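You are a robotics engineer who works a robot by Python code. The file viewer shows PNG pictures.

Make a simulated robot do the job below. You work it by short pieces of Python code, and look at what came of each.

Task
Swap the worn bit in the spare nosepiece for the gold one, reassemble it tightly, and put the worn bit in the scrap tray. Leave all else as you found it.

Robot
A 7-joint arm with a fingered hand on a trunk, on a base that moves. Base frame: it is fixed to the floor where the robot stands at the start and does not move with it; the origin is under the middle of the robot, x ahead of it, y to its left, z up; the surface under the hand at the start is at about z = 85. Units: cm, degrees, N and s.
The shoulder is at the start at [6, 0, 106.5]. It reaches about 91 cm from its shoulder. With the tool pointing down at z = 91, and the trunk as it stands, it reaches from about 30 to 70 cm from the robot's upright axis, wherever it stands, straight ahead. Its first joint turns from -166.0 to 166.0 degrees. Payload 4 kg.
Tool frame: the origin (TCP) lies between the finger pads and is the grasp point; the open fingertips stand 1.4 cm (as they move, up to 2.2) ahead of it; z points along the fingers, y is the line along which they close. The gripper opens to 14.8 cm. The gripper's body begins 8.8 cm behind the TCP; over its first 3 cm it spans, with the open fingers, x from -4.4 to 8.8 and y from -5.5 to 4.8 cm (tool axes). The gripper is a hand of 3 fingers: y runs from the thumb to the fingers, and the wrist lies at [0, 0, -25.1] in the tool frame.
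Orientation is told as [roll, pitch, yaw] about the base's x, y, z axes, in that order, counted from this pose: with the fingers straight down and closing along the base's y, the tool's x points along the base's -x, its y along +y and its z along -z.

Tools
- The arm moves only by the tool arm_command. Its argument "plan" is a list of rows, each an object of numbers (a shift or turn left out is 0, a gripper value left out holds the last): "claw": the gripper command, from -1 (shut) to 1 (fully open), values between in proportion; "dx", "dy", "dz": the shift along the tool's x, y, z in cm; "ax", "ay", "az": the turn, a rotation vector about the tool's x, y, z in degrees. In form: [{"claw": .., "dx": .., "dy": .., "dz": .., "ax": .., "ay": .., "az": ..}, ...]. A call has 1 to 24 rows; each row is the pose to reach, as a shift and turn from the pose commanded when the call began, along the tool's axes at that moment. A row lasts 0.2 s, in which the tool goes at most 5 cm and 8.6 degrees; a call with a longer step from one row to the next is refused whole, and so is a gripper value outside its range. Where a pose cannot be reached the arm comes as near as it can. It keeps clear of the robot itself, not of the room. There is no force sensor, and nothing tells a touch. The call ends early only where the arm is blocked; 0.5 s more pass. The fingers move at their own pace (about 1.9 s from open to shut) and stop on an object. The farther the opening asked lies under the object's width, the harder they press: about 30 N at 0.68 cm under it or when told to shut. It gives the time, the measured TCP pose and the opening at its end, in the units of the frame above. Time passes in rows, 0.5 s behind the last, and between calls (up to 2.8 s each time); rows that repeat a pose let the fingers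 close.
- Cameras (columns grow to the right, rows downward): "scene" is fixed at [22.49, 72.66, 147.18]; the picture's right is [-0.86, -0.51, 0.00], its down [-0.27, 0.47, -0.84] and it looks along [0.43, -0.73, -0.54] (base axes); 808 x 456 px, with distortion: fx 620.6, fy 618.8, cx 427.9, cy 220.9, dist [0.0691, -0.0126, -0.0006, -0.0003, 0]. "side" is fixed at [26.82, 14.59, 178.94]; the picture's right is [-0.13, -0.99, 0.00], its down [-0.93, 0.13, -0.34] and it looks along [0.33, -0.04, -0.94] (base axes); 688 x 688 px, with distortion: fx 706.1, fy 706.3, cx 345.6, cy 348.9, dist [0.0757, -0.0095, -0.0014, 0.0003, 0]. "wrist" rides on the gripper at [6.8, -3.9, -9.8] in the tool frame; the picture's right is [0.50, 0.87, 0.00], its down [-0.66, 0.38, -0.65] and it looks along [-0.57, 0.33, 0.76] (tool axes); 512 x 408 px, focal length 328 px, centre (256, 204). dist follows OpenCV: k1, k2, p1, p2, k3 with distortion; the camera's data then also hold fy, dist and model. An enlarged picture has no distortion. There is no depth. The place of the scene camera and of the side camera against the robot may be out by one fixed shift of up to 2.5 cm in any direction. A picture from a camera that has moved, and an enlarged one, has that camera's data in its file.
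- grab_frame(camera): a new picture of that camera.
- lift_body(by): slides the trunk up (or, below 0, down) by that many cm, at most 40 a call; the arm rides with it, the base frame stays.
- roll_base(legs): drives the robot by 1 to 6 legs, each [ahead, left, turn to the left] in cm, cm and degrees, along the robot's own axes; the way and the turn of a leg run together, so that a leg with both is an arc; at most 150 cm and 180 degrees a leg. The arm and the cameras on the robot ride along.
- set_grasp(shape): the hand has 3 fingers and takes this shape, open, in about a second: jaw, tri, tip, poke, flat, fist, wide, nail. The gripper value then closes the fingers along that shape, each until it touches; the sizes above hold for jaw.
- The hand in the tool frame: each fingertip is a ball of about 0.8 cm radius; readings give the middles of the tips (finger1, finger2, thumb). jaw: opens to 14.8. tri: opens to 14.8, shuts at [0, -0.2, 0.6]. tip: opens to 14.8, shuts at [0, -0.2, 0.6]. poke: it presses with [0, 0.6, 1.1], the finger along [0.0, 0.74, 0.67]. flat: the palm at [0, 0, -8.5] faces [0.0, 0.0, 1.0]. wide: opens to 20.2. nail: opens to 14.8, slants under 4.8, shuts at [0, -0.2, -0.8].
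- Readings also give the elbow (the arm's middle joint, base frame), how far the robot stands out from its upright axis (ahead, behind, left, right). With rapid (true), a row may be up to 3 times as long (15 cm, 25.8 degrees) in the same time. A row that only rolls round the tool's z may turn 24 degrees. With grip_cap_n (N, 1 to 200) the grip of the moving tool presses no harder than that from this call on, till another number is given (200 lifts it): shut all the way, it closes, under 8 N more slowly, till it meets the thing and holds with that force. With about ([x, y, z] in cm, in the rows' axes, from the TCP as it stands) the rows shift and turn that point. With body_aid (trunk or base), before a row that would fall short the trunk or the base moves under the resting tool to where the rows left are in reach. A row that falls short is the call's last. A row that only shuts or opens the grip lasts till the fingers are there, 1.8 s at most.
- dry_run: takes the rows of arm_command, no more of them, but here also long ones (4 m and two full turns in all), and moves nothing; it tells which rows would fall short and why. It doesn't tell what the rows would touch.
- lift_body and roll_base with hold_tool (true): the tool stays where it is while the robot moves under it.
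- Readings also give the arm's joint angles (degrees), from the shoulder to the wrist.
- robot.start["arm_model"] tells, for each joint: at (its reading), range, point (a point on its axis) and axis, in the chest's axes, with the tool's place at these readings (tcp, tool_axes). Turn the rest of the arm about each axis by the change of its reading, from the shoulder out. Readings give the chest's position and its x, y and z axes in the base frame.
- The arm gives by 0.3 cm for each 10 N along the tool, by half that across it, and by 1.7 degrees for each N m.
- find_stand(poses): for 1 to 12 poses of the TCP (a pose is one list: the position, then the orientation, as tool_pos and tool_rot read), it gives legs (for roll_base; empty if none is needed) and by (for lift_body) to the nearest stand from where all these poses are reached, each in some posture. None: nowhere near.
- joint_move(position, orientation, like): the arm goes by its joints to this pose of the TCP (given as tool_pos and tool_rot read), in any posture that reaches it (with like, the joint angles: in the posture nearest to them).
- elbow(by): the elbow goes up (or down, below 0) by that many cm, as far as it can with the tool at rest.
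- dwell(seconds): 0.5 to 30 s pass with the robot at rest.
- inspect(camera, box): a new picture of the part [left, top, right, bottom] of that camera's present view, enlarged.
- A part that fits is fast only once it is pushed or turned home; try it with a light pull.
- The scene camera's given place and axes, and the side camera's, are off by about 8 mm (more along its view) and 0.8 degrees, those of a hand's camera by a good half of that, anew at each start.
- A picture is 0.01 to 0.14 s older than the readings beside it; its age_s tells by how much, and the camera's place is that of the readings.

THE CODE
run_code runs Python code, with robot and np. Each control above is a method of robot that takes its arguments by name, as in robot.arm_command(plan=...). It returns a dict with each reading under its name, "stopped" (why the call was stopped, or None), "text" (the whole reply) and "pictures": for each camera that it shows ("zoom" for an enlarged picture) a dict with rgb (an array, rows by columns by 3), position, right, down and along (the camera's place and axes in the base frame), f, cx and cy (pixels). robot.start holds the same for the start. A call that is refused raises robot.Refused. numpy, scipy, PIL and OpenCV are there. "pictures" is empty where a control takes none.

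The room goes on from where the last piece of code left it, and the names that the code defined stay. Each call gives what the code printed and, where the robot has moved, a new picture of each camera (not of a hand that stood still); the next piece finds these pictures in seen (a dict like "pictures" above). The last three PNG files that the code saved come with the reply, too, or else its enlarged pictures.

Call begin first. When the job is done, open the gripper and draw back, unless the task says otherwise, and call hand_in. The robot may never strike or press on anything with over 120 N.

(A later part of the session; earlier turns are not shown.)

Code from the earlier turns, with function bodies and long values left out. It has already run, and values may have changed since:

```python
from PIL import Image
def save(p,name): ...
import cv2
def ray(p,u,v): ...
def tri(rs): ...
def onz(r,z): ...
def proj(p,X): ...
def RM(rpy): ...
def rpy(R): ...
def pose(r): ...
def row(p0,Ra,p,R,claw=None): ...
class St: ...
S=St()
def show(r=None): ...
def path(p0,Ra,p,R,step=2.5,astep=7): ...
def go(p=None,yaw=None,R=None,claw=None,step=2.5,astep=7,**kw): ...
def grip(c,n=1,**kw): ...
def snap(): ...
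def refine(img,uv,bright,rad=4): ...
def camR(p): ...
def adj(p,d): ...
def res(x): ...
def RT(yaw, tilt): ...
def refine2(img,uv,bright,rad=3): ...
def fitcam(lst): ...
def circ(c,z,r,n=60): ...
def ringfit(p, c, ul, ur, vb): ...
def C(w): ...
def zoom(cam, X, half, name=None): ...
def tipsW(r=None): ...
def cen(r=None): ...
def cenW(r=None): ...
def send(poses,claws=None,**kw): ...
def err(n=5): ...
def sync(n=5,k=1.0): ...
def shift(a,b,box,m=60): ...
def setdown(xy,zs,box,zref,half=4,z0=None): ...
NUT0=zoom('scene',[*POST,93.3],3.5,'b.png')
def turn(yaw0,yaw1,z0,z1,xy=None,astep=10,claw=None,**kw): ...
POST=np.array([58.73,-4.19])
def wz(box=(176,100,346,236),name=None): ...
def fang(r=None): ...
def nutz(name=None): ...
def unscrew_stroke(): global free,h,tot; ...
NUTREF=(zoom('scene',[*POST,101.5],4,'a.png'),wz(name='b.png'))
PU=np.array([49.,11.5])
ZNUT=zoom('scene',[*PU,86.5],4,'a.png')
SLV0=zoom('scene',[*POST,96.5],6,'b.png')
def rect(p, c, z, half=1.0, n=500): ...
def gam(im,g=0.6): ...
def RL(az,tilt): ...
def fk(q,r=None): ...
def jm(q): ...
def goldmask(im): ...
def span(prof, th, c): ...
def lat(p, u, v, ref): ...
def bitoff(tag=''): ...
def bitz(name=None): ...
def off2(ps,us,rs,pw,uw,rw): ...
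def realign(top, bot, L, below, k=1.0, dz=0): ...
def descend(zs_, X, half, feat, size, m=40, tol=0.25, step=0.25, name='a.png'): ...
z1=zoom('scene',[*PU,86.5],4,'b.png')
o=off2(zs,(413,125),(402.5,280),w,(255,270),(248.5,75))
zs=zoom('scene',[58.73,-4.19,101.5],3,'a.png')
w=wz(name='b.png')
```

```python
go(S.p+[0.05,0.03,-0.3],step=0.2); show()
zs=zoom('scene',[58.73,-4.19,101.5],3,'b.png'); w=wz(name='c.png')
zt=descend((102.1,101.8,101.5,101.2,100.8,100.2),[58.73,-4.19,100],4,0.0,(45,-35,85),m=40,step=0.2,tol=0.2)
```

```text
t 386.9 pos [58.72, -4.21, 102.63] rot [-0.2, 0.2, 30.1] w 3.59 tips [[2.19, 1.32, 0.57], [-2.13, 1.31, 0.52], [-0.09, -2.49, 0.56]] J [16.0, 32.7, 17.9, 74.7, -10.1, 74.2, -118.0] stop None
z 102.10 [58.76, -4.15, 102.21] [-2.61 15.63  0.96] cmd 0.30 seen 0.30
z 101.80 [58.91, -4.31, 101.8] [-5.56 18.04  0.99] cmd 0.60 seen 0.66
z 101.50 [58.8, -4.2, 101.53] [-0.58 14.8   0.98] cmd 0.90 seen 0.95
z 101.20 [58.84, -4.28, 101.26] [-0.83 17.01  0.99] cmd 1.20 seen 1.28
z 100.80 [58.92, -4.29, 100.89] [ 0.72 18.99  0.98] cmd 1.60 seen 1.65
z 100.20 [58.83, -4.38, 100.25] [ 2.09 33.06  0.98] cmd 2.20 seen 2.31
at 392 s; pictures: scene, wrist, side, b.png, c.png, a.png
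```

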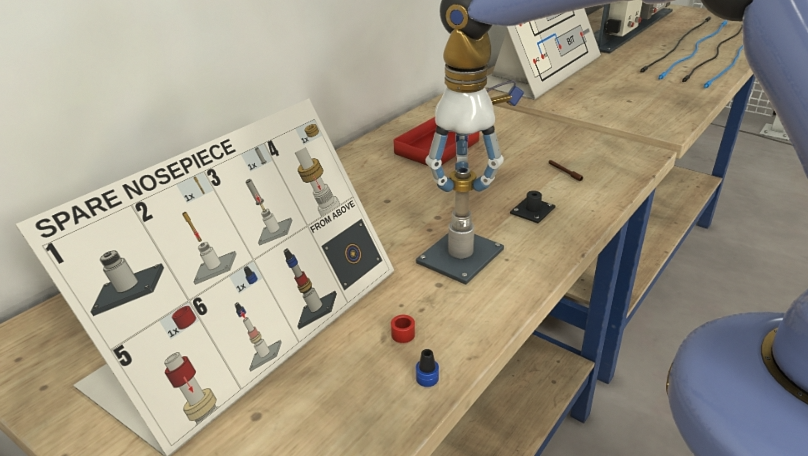

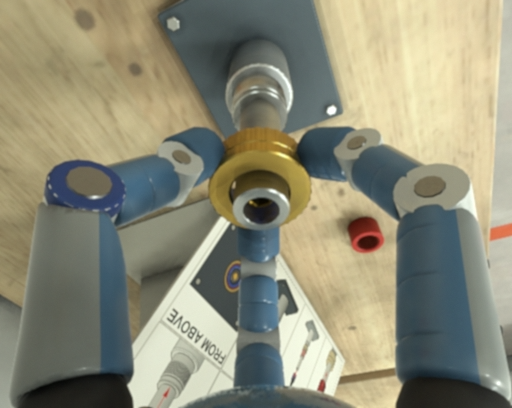

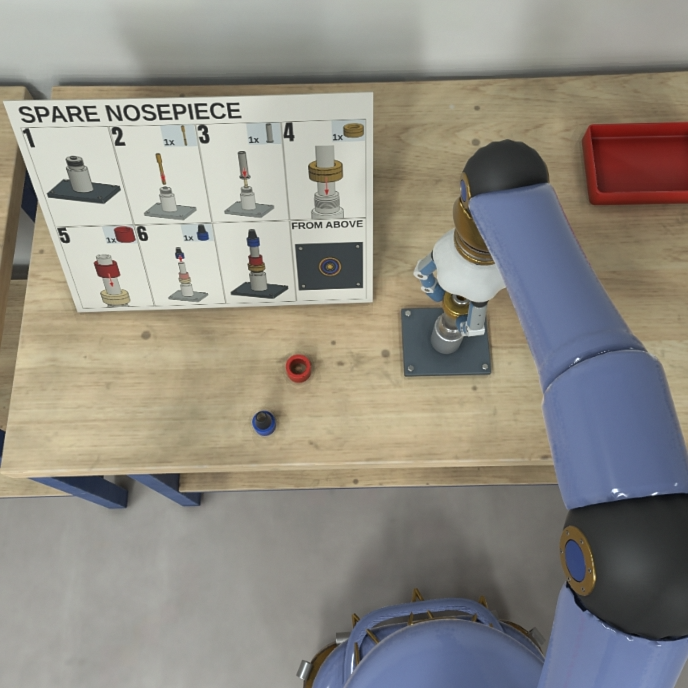

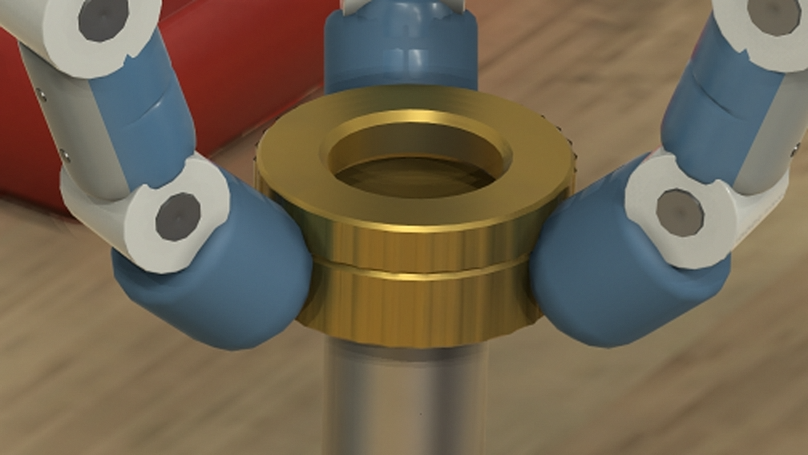

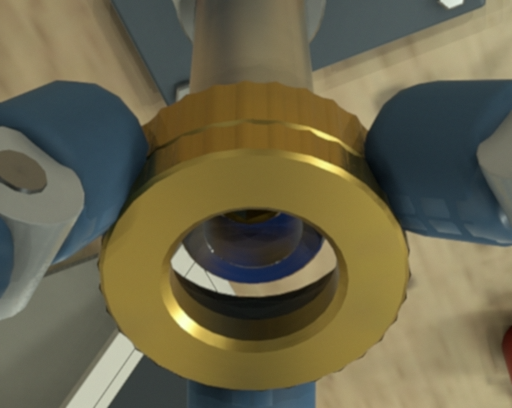

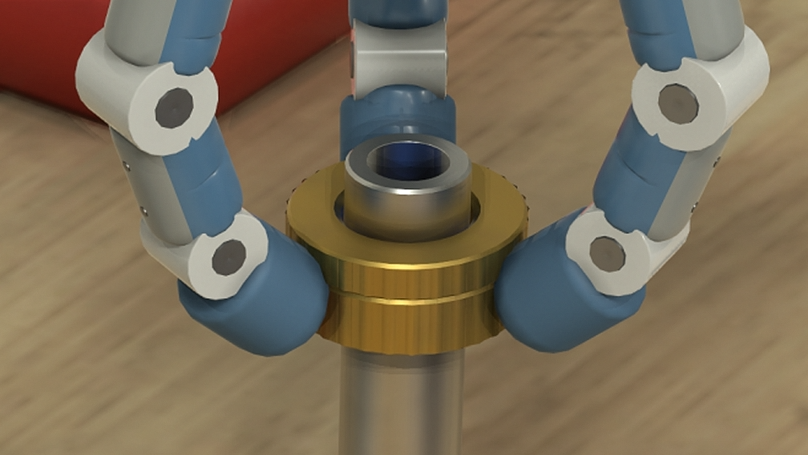

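```python
zt=descend((99.3,98.4,97.5,96.6,95.7),[58.73,-4.19,96.5],5,0.0,(40,0,70),m=55,step=0.3,tol=0.25)
zs=zoom('scene',[58.74,-4.19,93.3],3.5,'b.png'); w=wz(name='c.png'); print(S.p)
```

```text
z 99.30 [58.73, -4.32, 99.37] [ 0.02 35.77  0.98] cmd 0.90 seen 0.88
z 98.40 [58.71, -4.06, 98.52] [-3.48 39.09  0.98] cmd 1.80 seen 1.85
z 97.50 [58.79, -4.12, 97.54] [-2.75 34.47  0.96] cmd 2.70 seen 2.71
z 96.60 [58.72, -3.96, 96.54] [-1.8  38.3   0.98] cmd 3.60 seen 3.68
z 95.70 [58.74, -4.25, 95.71] [ 0.08 30.46  0.95] cmd 4.50 seen 4.46
[58.86 -4.14 95.7 ]
at 397 s; pictures: scene, wrist, side, a.png, b.png, c.png
```

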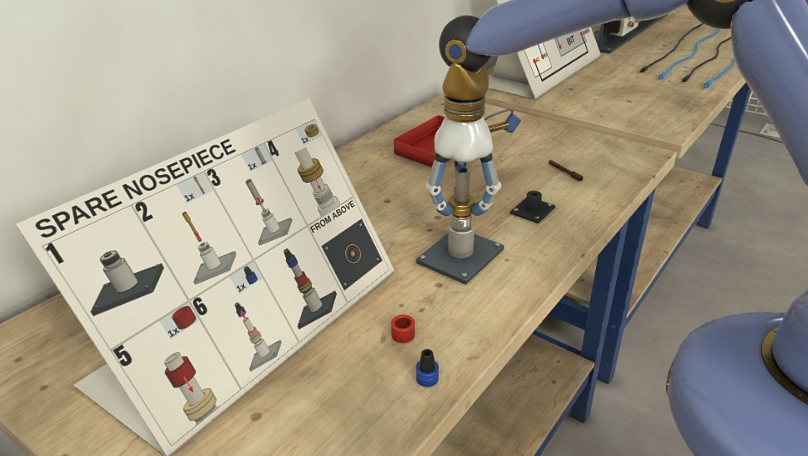

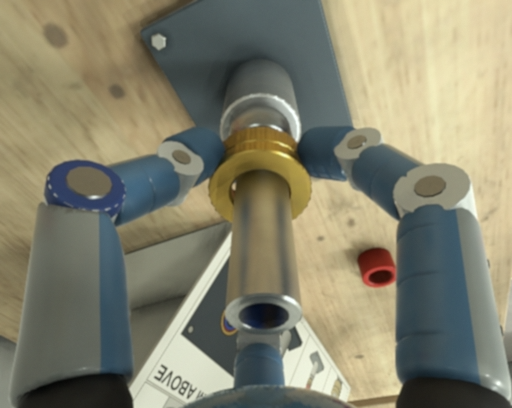

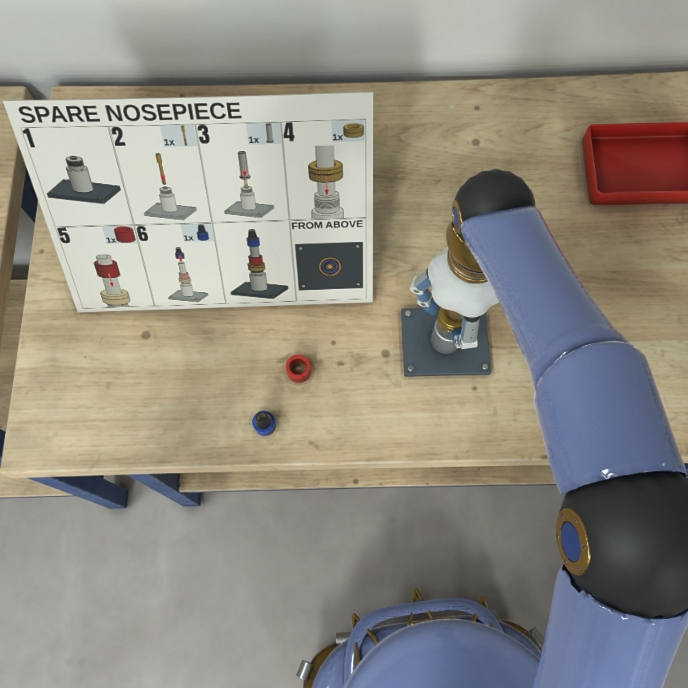

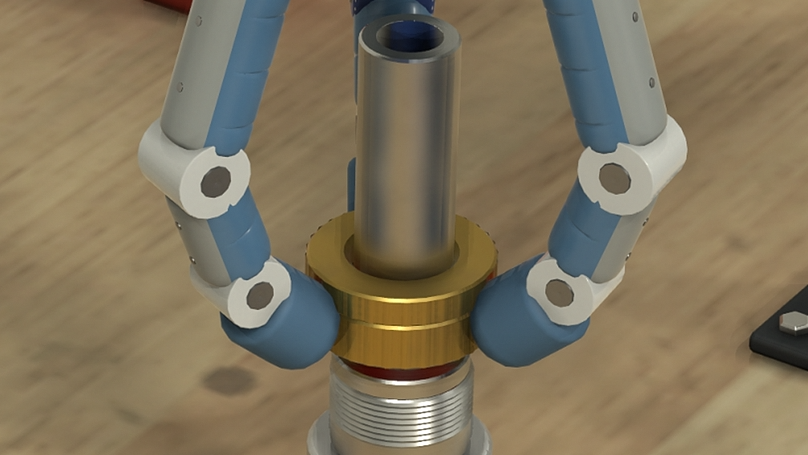

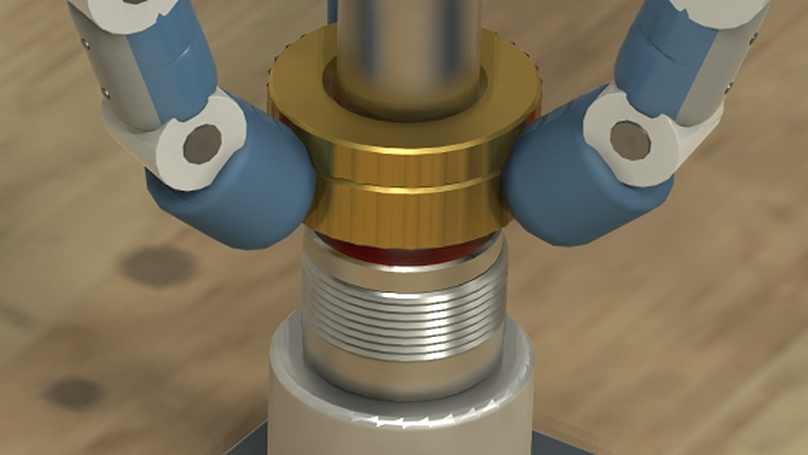

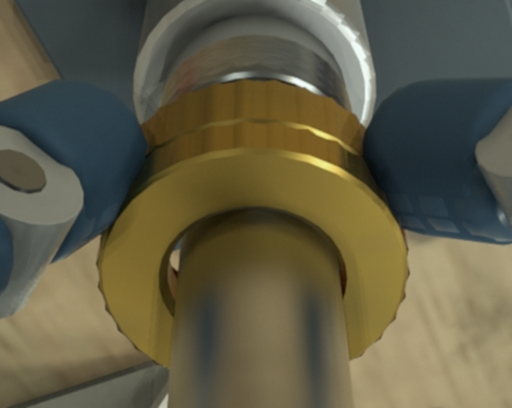

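```python
def nutz(name=None):
    z1=zoom('scene',[58.74,-4.19,93.3],3.5,name); s=shift(NUT0,z1,(370,235,450,300),m=110); k=(proj(z1,[*POST,93])-proj(z1,[*POST,94]))[1]
    print('nut rise %.3f'%(-s[1]/k),s,S.p,S.r['tool_pos'],S.r['tool_rot']); return -s[1]/k
XY=S.p[:2]+[-0.06,-0.01]
for z in (95.4,95.1,94.9,94.7,94.55,94.4):
    go((*XY,z),step=0.2); h=nutz('a.png')
    if h-(z-94.02)>0.2: break
wz(name='b.png')
```

```text
nut rise 1.463 [ -0.03 -79.72   0.95] [58.8  -4.15 95.4 ] [58.72, -4.26, 95.47] [-0.2, 0.2, 30.1]
nut rise 1.182 [  1.23 -64.41   0.94] [58.8  -4.15 95.1 ] [58.81, -4.28, 95.18] [-0.2, 0.2, 30.1]
nut rise 1.029 [ -0.49 -56.07   0.96] [58.8  -4.15 94.9 ] [58.75, -4.23, 94.96] [-0.2, 0.1, 30.1]
nut rise 0.607 [  0.3  -33.09   0.97] [58.8  -4.15 94.7 ] [58.74, -4.29, 94.83] [-0.2, 0.1, 30.1]
nut rise 0.605 [ -0.06 -32.96   0.98] [58.8  -4.15 94.55] [58.74, -4.29, 94.8] [-0.2, 0.1, 30.1]
nut rise 0.604 [ -0.14 -32.93   0.98] [58.8  -4.15 94.4 ] [58.72, -4.28, 94.73] [-0.2, 0.1, 30.1]
at 401 s; pictures: scene, wrist, side, a.png, b.png
```

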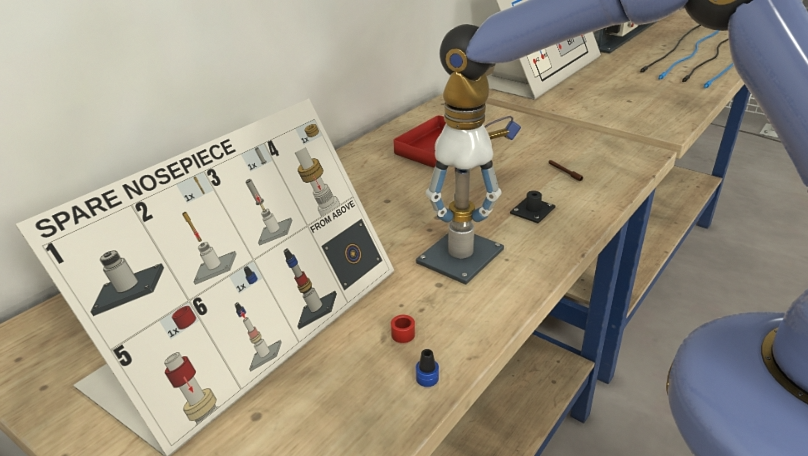

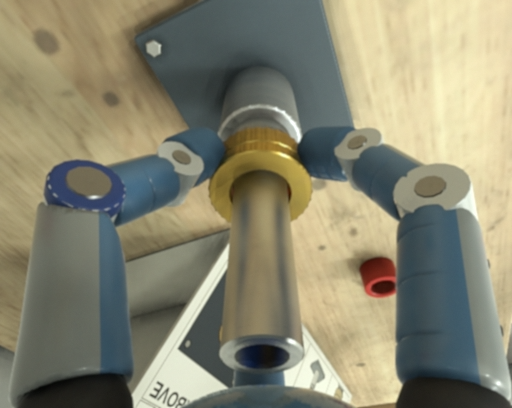

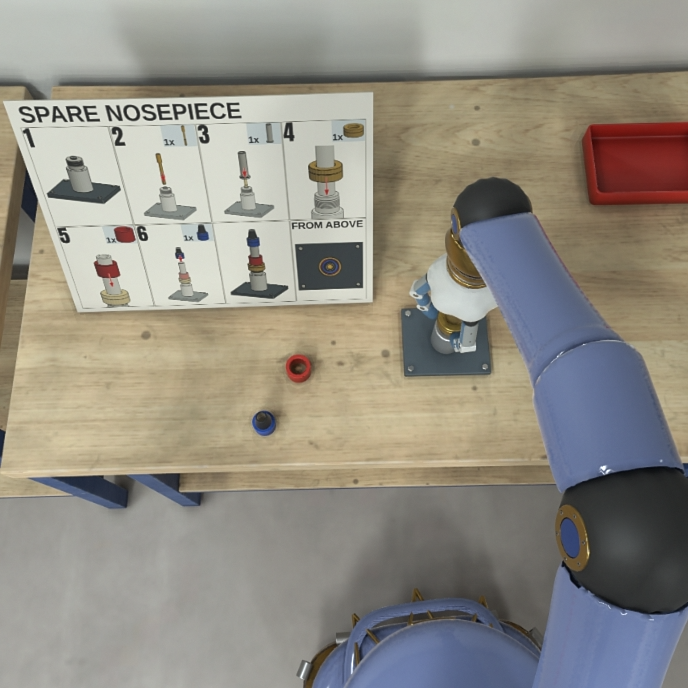

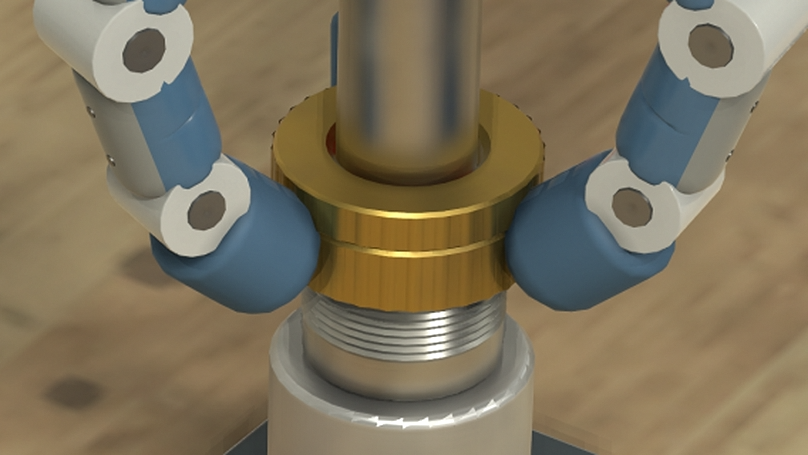

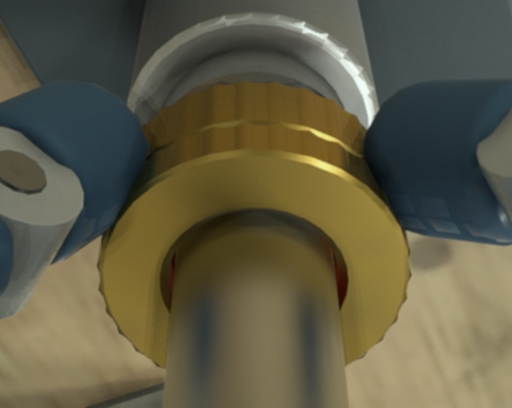

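```python
PC=np.array([58.78,-4.14])
go((*PC,94.55))
turn(30,-90,94.55,94.5,xy=PC,astep=8); h=nutz()
turn(-90,-150,94.5,94.48,xy=PC,astep=8); show()
grip(C(6),2); turn(-150,30,94.48,94.48,xy=PC,astep=20); h=nutz('a.png')
```

```text
nut rise 0.553 [  2.27 -30.11   0.98] [58.78 -4.14 94.5 ] [58.67, -4.26, 94.71] [0.0, 0.0, -89.7]
t 406.4 pos [58.74, -4.32, 94.58] rot [0.1, 0.0, -149.9] w 3.67 tips [[2.21, 1.32, 0.54], [-2.11, 1.35, 0.5], [0.03, -2.49, 0.51]] J [-9.3, 37.2, -21.1, 82.5, 14.1, 62.8, 45.6] stop None
nut rise 0.529 [ -0.42 -28.81   0.98] [58.78 -4.14 94.48] [58.65, -4.4, 94.58] [-0.1, 0.3, 30.3]
at 410 s; pictures: scene, wrist, side, a.png
```

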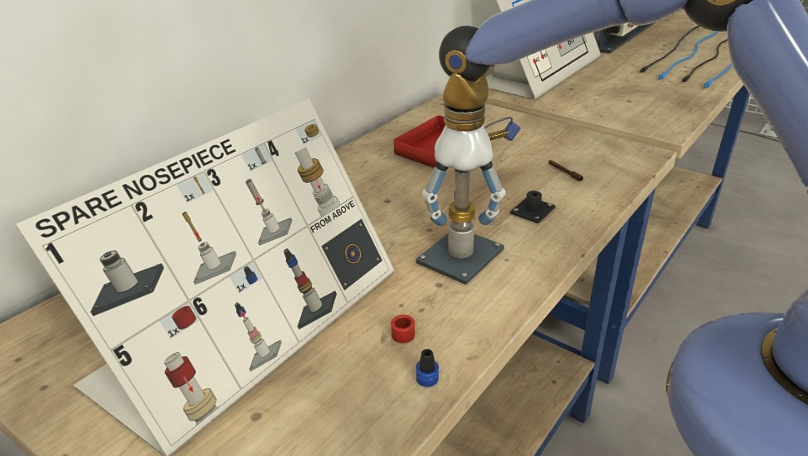

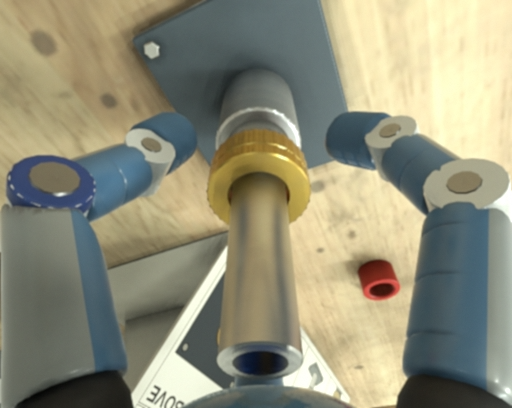

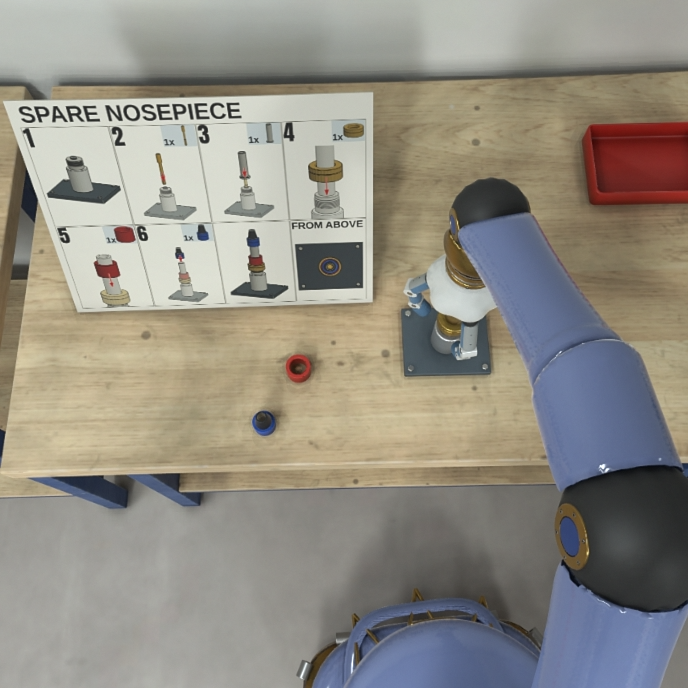

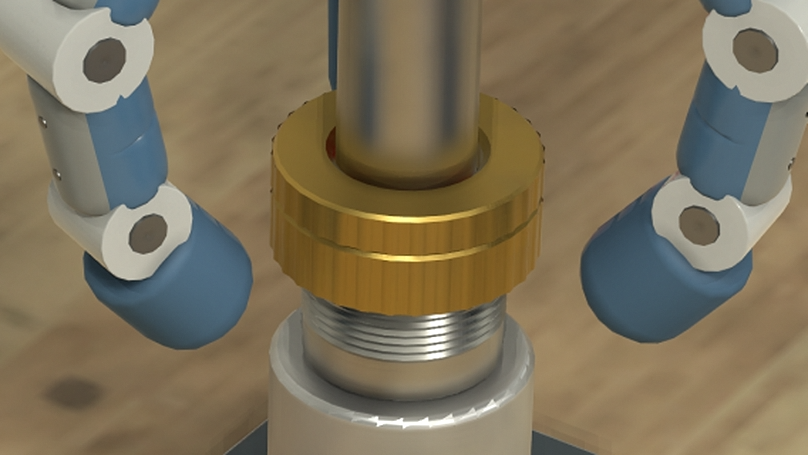

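```python
PC=np.array([58.8,-4.1])
def screw_stroke(cap=15):
    global h
    zz=93.93+h
    go((*PC,zz)); grip(-1,2,grip_cap_n=cap)
    turn(30,-150,zz,zz-0.09,xy=PC,astep=10); print(S.r['tool_rot'],fang(),S.r['width'],cen()[0])
    grip(C(6),1); turn(-150,30,zz-0.09,zz-0.09,xy=PC,astep=20); h0=h; h=nutz('a.png'); return h0-h
for i in range(6):
    if screw_stroke()<0.05: break
```

```text
[0.1, 0.0, -149.8] -0.4 3.67 [0.02 0.05 0.5 ]
nut rise 0.453 [ -1.11 -24.69   0.96] [58.8  -4.1  94.37] [58.78, -4.36, 94.41] [-0.1, 0.3, 30.2]
[0.0, 0.1, -150.2] -0.0 3.69 [-0.03 -0.03  0.54]
nut rise 0.378 [ -1.78 -20.6    0.96] [58.8  -4.1  94.29] [58.74, -4.15, 94.31] [0.0, 0.2, 30.3]
[0.2, 0.0, -149.9] -0.0 3.68 [-0.05 -0.06  0.55]
nut rise 0.300 [  0.76 -16.37   0.96] [58.8  -4.1  94.22] [58.83, -4.09, 94.25] [-0.3, 0.3, 30.3]
[0.1, -0.1, -149.7] -1.3 3.84 [ 0.07 -0.13  0.53]
nut rise 0.225 [  0.43 -12.26   0.98] [58.8  -4.1  94.14] [58.77, -4.26, 94.22] [-0.1, 0.2, 30.3]
[0.1, -0.1, -150.0] 0.4 3.78 [-0.08  0.05  0.51]
nut rise 0.150 [-0.29 -8.15  0.98] [58.8  -4.1  94.07] [58.8, -4.19, 94.13] [-0.1, 0.2, 30.2]
[0.0, 0.1, -149.9] 0.8 3.6 [0.05 0.03 0.52]
nut rise 0.074 [-0.16 -4.04  0.99] [58.8  -4.1  93.99] [58.7, -4.03, 93.96] [-0.1, 0.4, 30.4]
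at 469 s; pictures: scene, wrist, side, a.png
```

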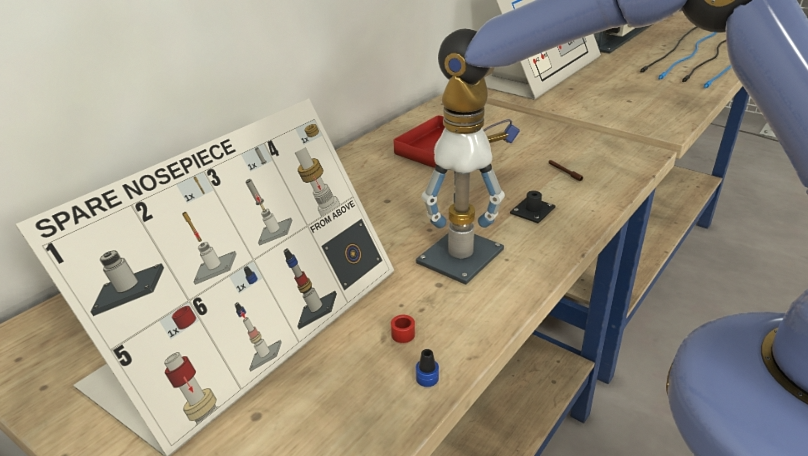

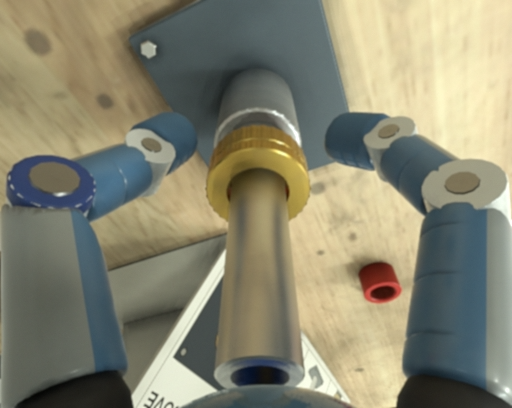

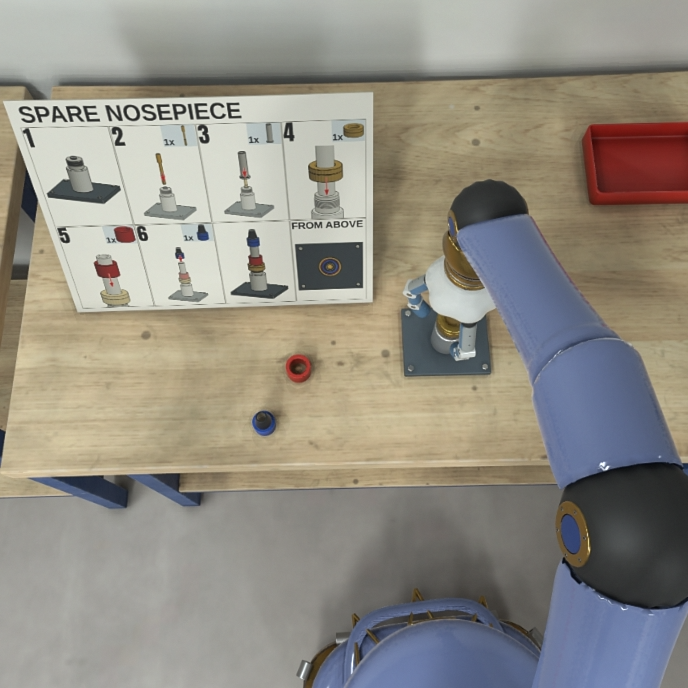

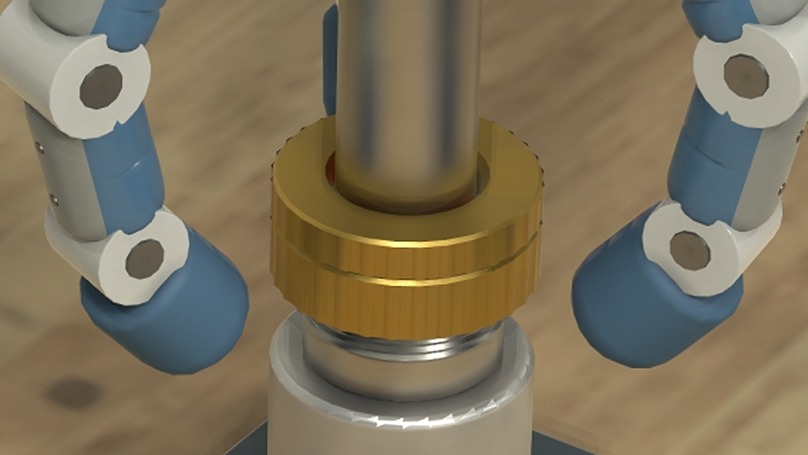

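```python
go((*PC,93.98)); grip(-1,2,grip_cap_n=15); turn(30,-90,93.98,93.93,xy=PC,astep=10); h=nutz()
grip(C(6),1); turn(-90,30,93.93,93.93,xy=PC,astep=20)
grip(-1,2,grip_cap_n=10); grip(-1,2,grip_cap_n=30)
def strip(w):
    # the knurl's band, unrolled in the tool frame
    g=w['rgb'].astype(float); return g[88:135,170:350].astype(np.uint8)
y=30; strips=[]
for y1 in [20,10,0,-10,-15,-20,-25,-30,-35,-40,-45,-50]:
    turn(y,y1,93.92,93.92,xy=PC,astep=4); y=y1; w=wz(); strips.append(cv2.resize(gam(w['rgb'][80:180,130:390],0.8),None,fx=1.5,fy=1.5))
    print(y,'lag %.1f'%(S.r['tool_rot'][2]-y),fang(),S.r['width'],S.r['tool_pos'])
Image.fromarray(np.hstack([np.vstack(strips[:6]),np.vstack(strips[6:])])).save('a.png')
```

```text
nut rise 0.023 [ 1.18 -1.24  0.97] [58.8  -4.1  93.93] [58.73, -4.31, 94.03] [-0.1, 0.1, -89.9]
20 lag 0.4 0.7 3.65 [58.82, -4.22, 94.02]
10 lag 0.3 1.2 3.64 [58.8, -4.25, 94.02]
0 lag 0.2 1.2 3.65 [58.81, -4.23, 94.01]
-10 lag 0.3 1.2 3.67 [58.82, -4.26, 93.98]
-15 lag 0.4 1.2 3.67 [58.88, -4.29, 93.95]
-20 lag 0.7 2.0 3.67 [58.86, -4.29, 93.96]
-25 lag 0.3 2.0 3.67 [58.86, -4.32, 93.95]
-30 lag 0.5 1.3 3.66 [58.86, -4.32, 93.95]
-35 lag 0.5 1.3 3.66 [58.85, -4.32, 93.95]
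-40 lag 0.4 1.3 3.66 [58.85, -4.32, 93.96]
-45 lag 0.4 0.9 3.66 [58.85, -4.32, 93.96]
-50 lag 0.3 0.7 3.68 [58.85, -4.32, 93.94]
at 489 s; pictures: scene, wrist, side, a.png
```

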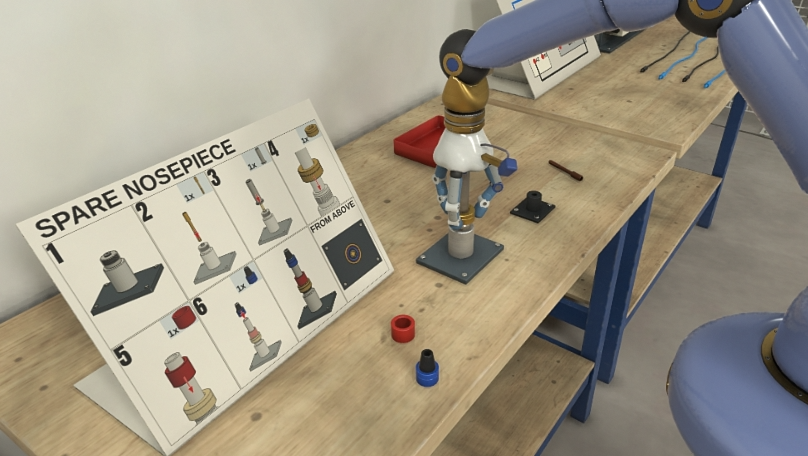

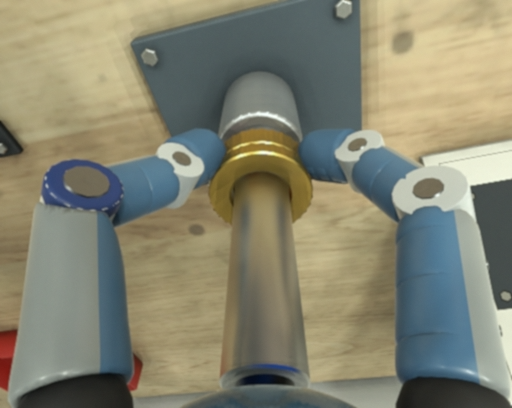

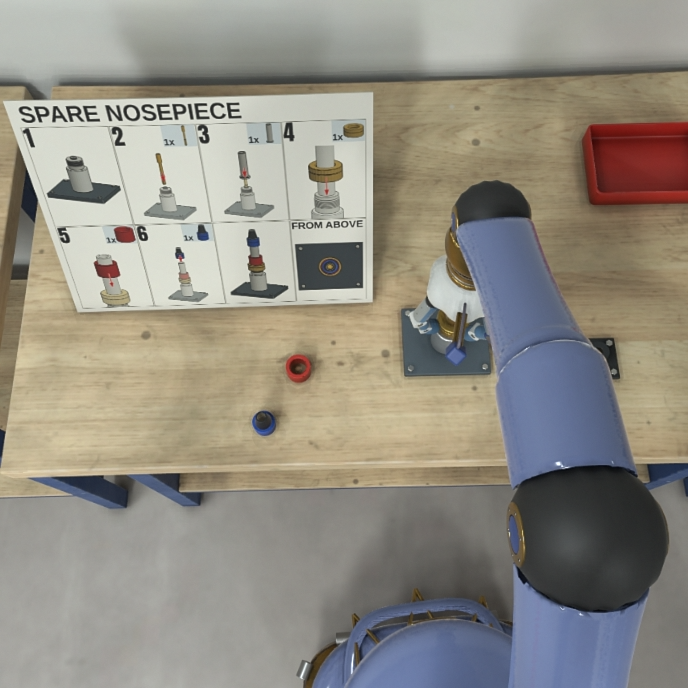

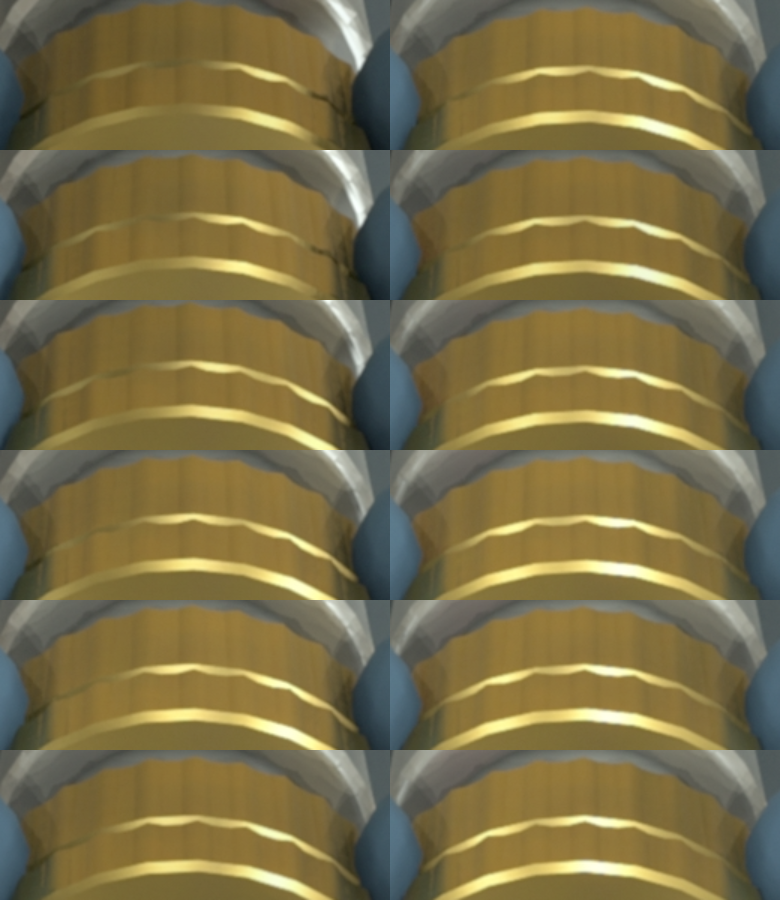

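```python
strips=[]
for k in range(12):
    y1=y-5
    turn(y,y1,93.91,93.91,xy=PC,astep=4); y=y1; w=wz(); strips.append(cv2.resize(gam(w['rgb'][80:180,130:390],0.8),None,fx=1.5,fy=1.5))
    lag=S.r['tool_rot'][2]-y
    print(y,'lag %.1f'%lag,fang(),S.r['width'],S.r['tool_pos'],S.r['fingertips'])
    if lag>1.8: break
while len(strips)<12: strips.append(strips[0]*0)
Image.fromarray(np.hstack([np.vstack(strips[:6]),np.vstack(strips[6:])])).save('a.png')
if abs(y+90)<22: nutz('b.png')
```

```text
-55 lag 0.3 0.7 3.68 [58.85, -4.32, 93.94] [[2.14, 1.46, 0.44], [-2.11, 1.41, 0.54], [0.07, -2.47, 0.51]]
-60 lag 0.7 -0.1 3.68 [58.83, -4.34, 93.94] [[2.0, 1.34, 0.64], [-2.11, 1.41, 0.54], [-0.02, -2.44, 0.46]]
-65 lag 0.4 -0.1 3.68 [58.83, -4.31, 93.95] [[2.0, 1.34, 0.64], [-2.13, 1.35, 0.47], [-0.07, -2.39, 0.5]]
-70 lag 0.7 0.1 3.68 [58.7, -4.32, 93.98] [[2.0, 1.34, 0.64], [-2.09, 1.37, 0.53], [-0.01, -2.43, 0.5]]
-75 lag 0.6 0.3 3.68 [58.71, -4.32, 93.98] [[2.0, 1.34, 0.64], [-2.09, 1.37, 0.53], [0.01, -2.45, 0.45]]
-80 lag 0.6 -0.4 3.68 [58.71, -4.32, 93.98] [[2.13, 1.32, 0.65], [-2.09, 1.37, 0.53], [0.01, -2.45, 0.45]]
-85 lag 0.7 -0.4 3.68 [58.72, -4.32, 93.98] [[2.13, 1.32, 0.65], [-2.09, 1.37, 0.53], [0.01, -2.45, 0.45]]
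-90 lag 1.1 -0.7 3.68 [58.71, -4.32, 93.98] [[2.13, 1.32, 0.65], [-2.04, 1.38, 0.52], [0.01, -2.45, 0.45]]
-95 lag 0.9 -1.2 3.69 [58.7, -4.32, 93.98] [[2.29, 1.33, 0.59], [-2.04, 1.38, 0.52], [0.01, -2.45, 0.45]]
-100 lag 1.1 -1.2 3.68 [58.7, -4.32, 93.99] [[2.29, 1.33, 0.59], [-2.04, 1.38, 0.52], [0.01, -2.45, 0.45]]
-105 lag 1.1 -1.2 3.68 [58.7, -4.31, 93.99] [[2.29, 1.33, 0.59], [-2.04, 1.38, 0.52], [0.01, -2.45, 0.45]]
-110 lag 1.1 -1.2 3.69 [58.69, -4.3, 93.98] [[2.29, 1.33, 0.59], [-2.04, 1.38, 0.52], [0.01, -2.45, 0.45]]
nut rise -0.020 [0.93 1.09 0.97] [58.8  -4.1  93.91] [58.69, -4.3, 93.98] [0.2, -0.2, -108.9]
at 498 s; pictures: scene, wrist, side, a.png, b.png
```

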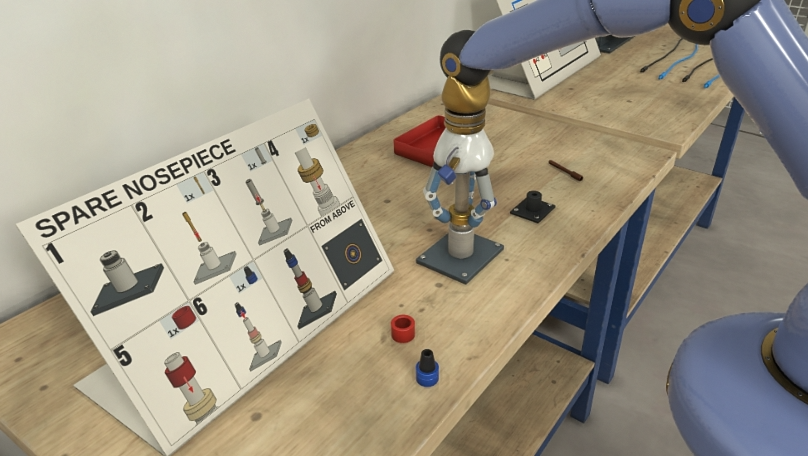

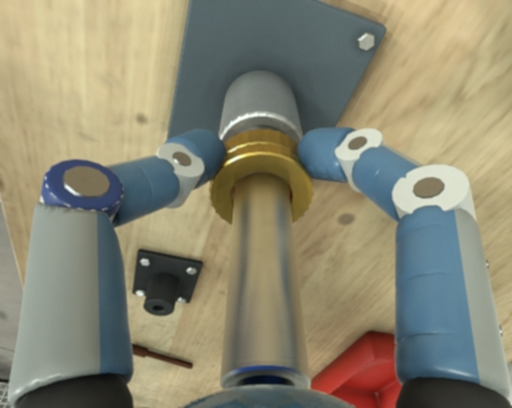

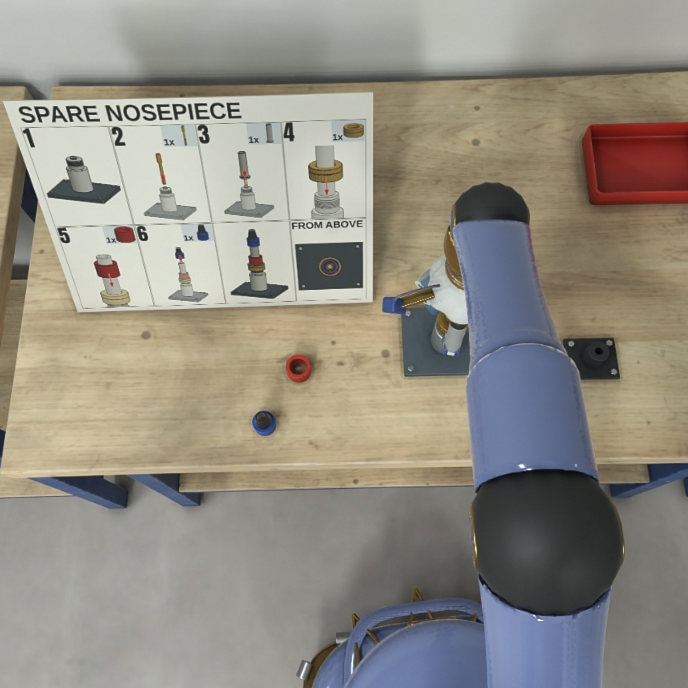

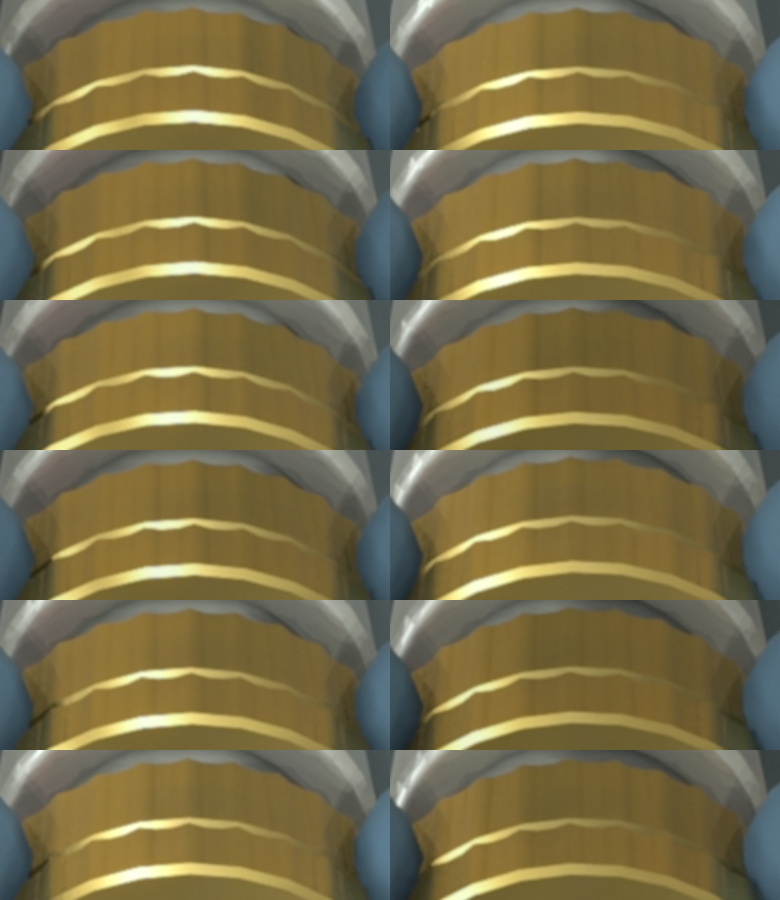

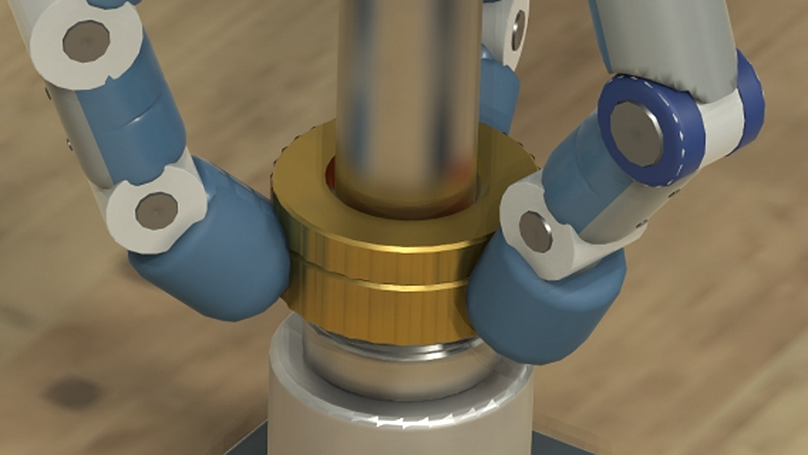

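```python
strips=[]
for k in range(10):
    y1=y-4
    turn(y,y1,93.9,93.9,xy=PC,astep=4); y=y1; w=wz(); strips.append(cv2.resize(gam(w['rgb'][80:180,130:390],0.8),None,fx=1.5,fy=1.5))
    lag=S.r['tool_rot'][2]-y
    print(y,'lag %.1f'%lag,fang(),S.r['width'],S.r['tool_pos'],S.r['fingertips'])
    if lag>2.1: break
while len(strips)<12: strips.append(strips[0]*0)
Image.fromarray(np.hstack([np.vstack(strips[:6]),np.vstack(strips[6:])])).save('a.png')
```

```text
-114 lag 1.3 -1.8 3.69 [58.69, -4.29, 93.98] [[2.29, 1.33, 0.59], [-1.99, 1.5, 0.51], [0.06, -2.37, 0.56]]
-118 lag 1.6 -1.8 3.69 [58.68, -4.29, 93.98] [[2.29, 1.33, 0.59], [-1.99, 1.5, 0.51], [0.06, -2.37, 0.56]]
-122 lag 1.4 -1.8 3.69 [58.68, -4.28, 93.98] [[2.29, 1.33, 0.59], [-1.99, 1.5, 0.51], [0.06, -2.37, 0.56]]
-126 lag 1.5 -2.2 3.69 [58.69, -4.28, 93.98] [[2.29, 1.33, 0.59], [-1.99, 1.5, 0.51], [0.01, -2.59, 0.51]]
-130 lag 1.5 -2.2 3.69 [58.61, -4.2, 93.9] [[2.29, 1.33, 0.59], [-1.99, 1.5, 0.51], [0.01, -2.59, 0.51]]
-134 lag 1.6 -2.1 3.68 [58.6, -4.19, 93.9] [[2.29, 1.33, 0.59], [-1.99, 1.5, 0.51], [0.02, -2.42, 0.47]]
-138 lag 1.4 -2.1 3.66 [58.6, -4.17, 93.9] [[2.29, 1.33, 0.59], [-1.99, 1.5, 0.51], [0.02, -2.42, 0.47]]
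-142 lag 1.7 -2.2 3.66 [58.61, -4.17, 93.91] [[2.29, 1.33, 0.59], [-1.95, 1.48, 0.6], [0.02, -2.42, 0.47]]
-146 lag 1.8 -2.2 3.66 [58.62, -4.18, 93.91] [[2.29, 1.33, 0.59], [-1.95, 1.48, 0.6], [0.02, -2.51, 0.46]]
-150 lag 1.9 -2.2 3.66 [58.62, -4.18, 93.91] [[2.29, 1.33, 0.59], [-1.95, 1.48, 0.6], [0.02, -2.51, 0.46]]
at 504 s; pictures: scene, wrist, side, a.png
```

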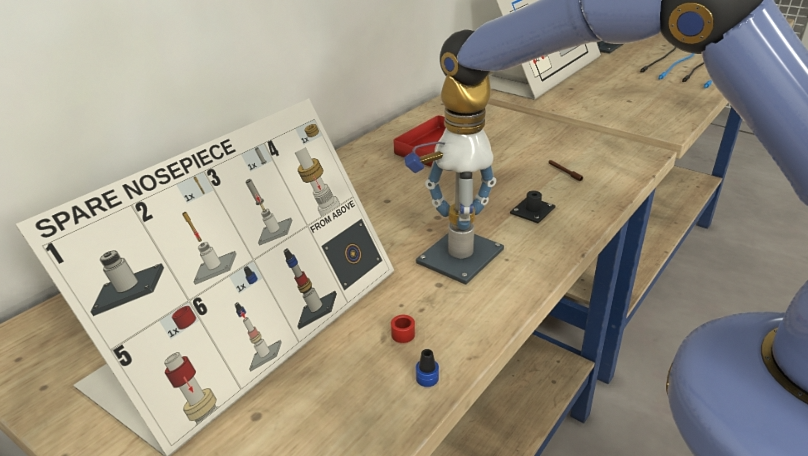

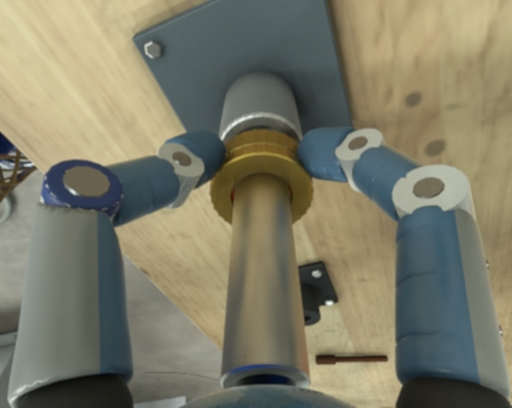

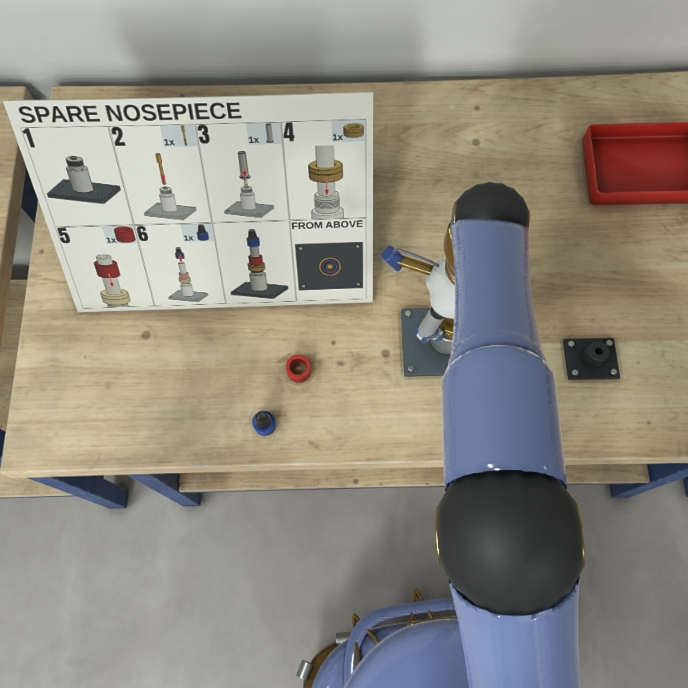

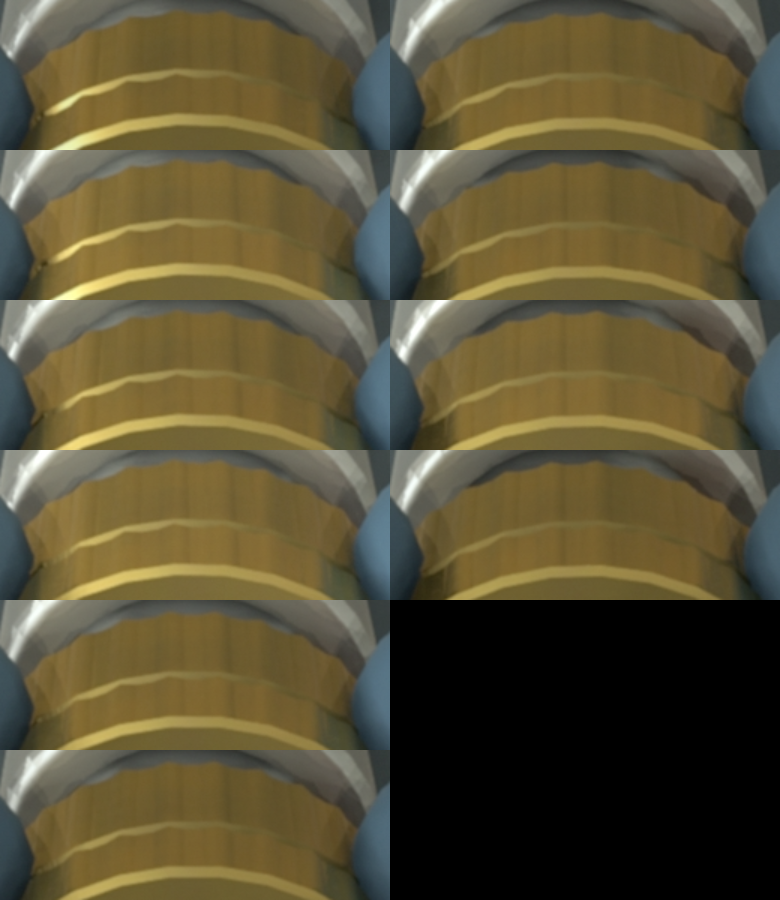

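```python
turn(y,y+2,93.9,93.9,xy=PC); grip(C(6),2); turn(y+2,30,93.9,93.95,xy=PC,astep=20); h=nutz('a.png')
go((*PC,105),step=1.5); h=nutz('b.png'); save(NUT0,'c.png')
z1=zoom('scene',[58.73,-4.19,96.5],6); print('sleeve vs before',shift(SLV0,z1,(362,42,456,95)))
```

```text
nut rise -0.015 [1.28 0.8  0.97] [58.8  -4.1  93.95] [58.75, -4.23, 94.07] [-0.2, 0.1, 30.1]
nut rise -0.015 [1.26 0.79 0.97] [ 58.8  -4.1 105. ] [58.76, -4.21, 105.21] [-0.1, 0.1, 30.0]
sleeve vs before [ 0.17 -0.26  0.98]
at 510 s; pictures: scene, wrist, side, a.png, b.png, c.png
```

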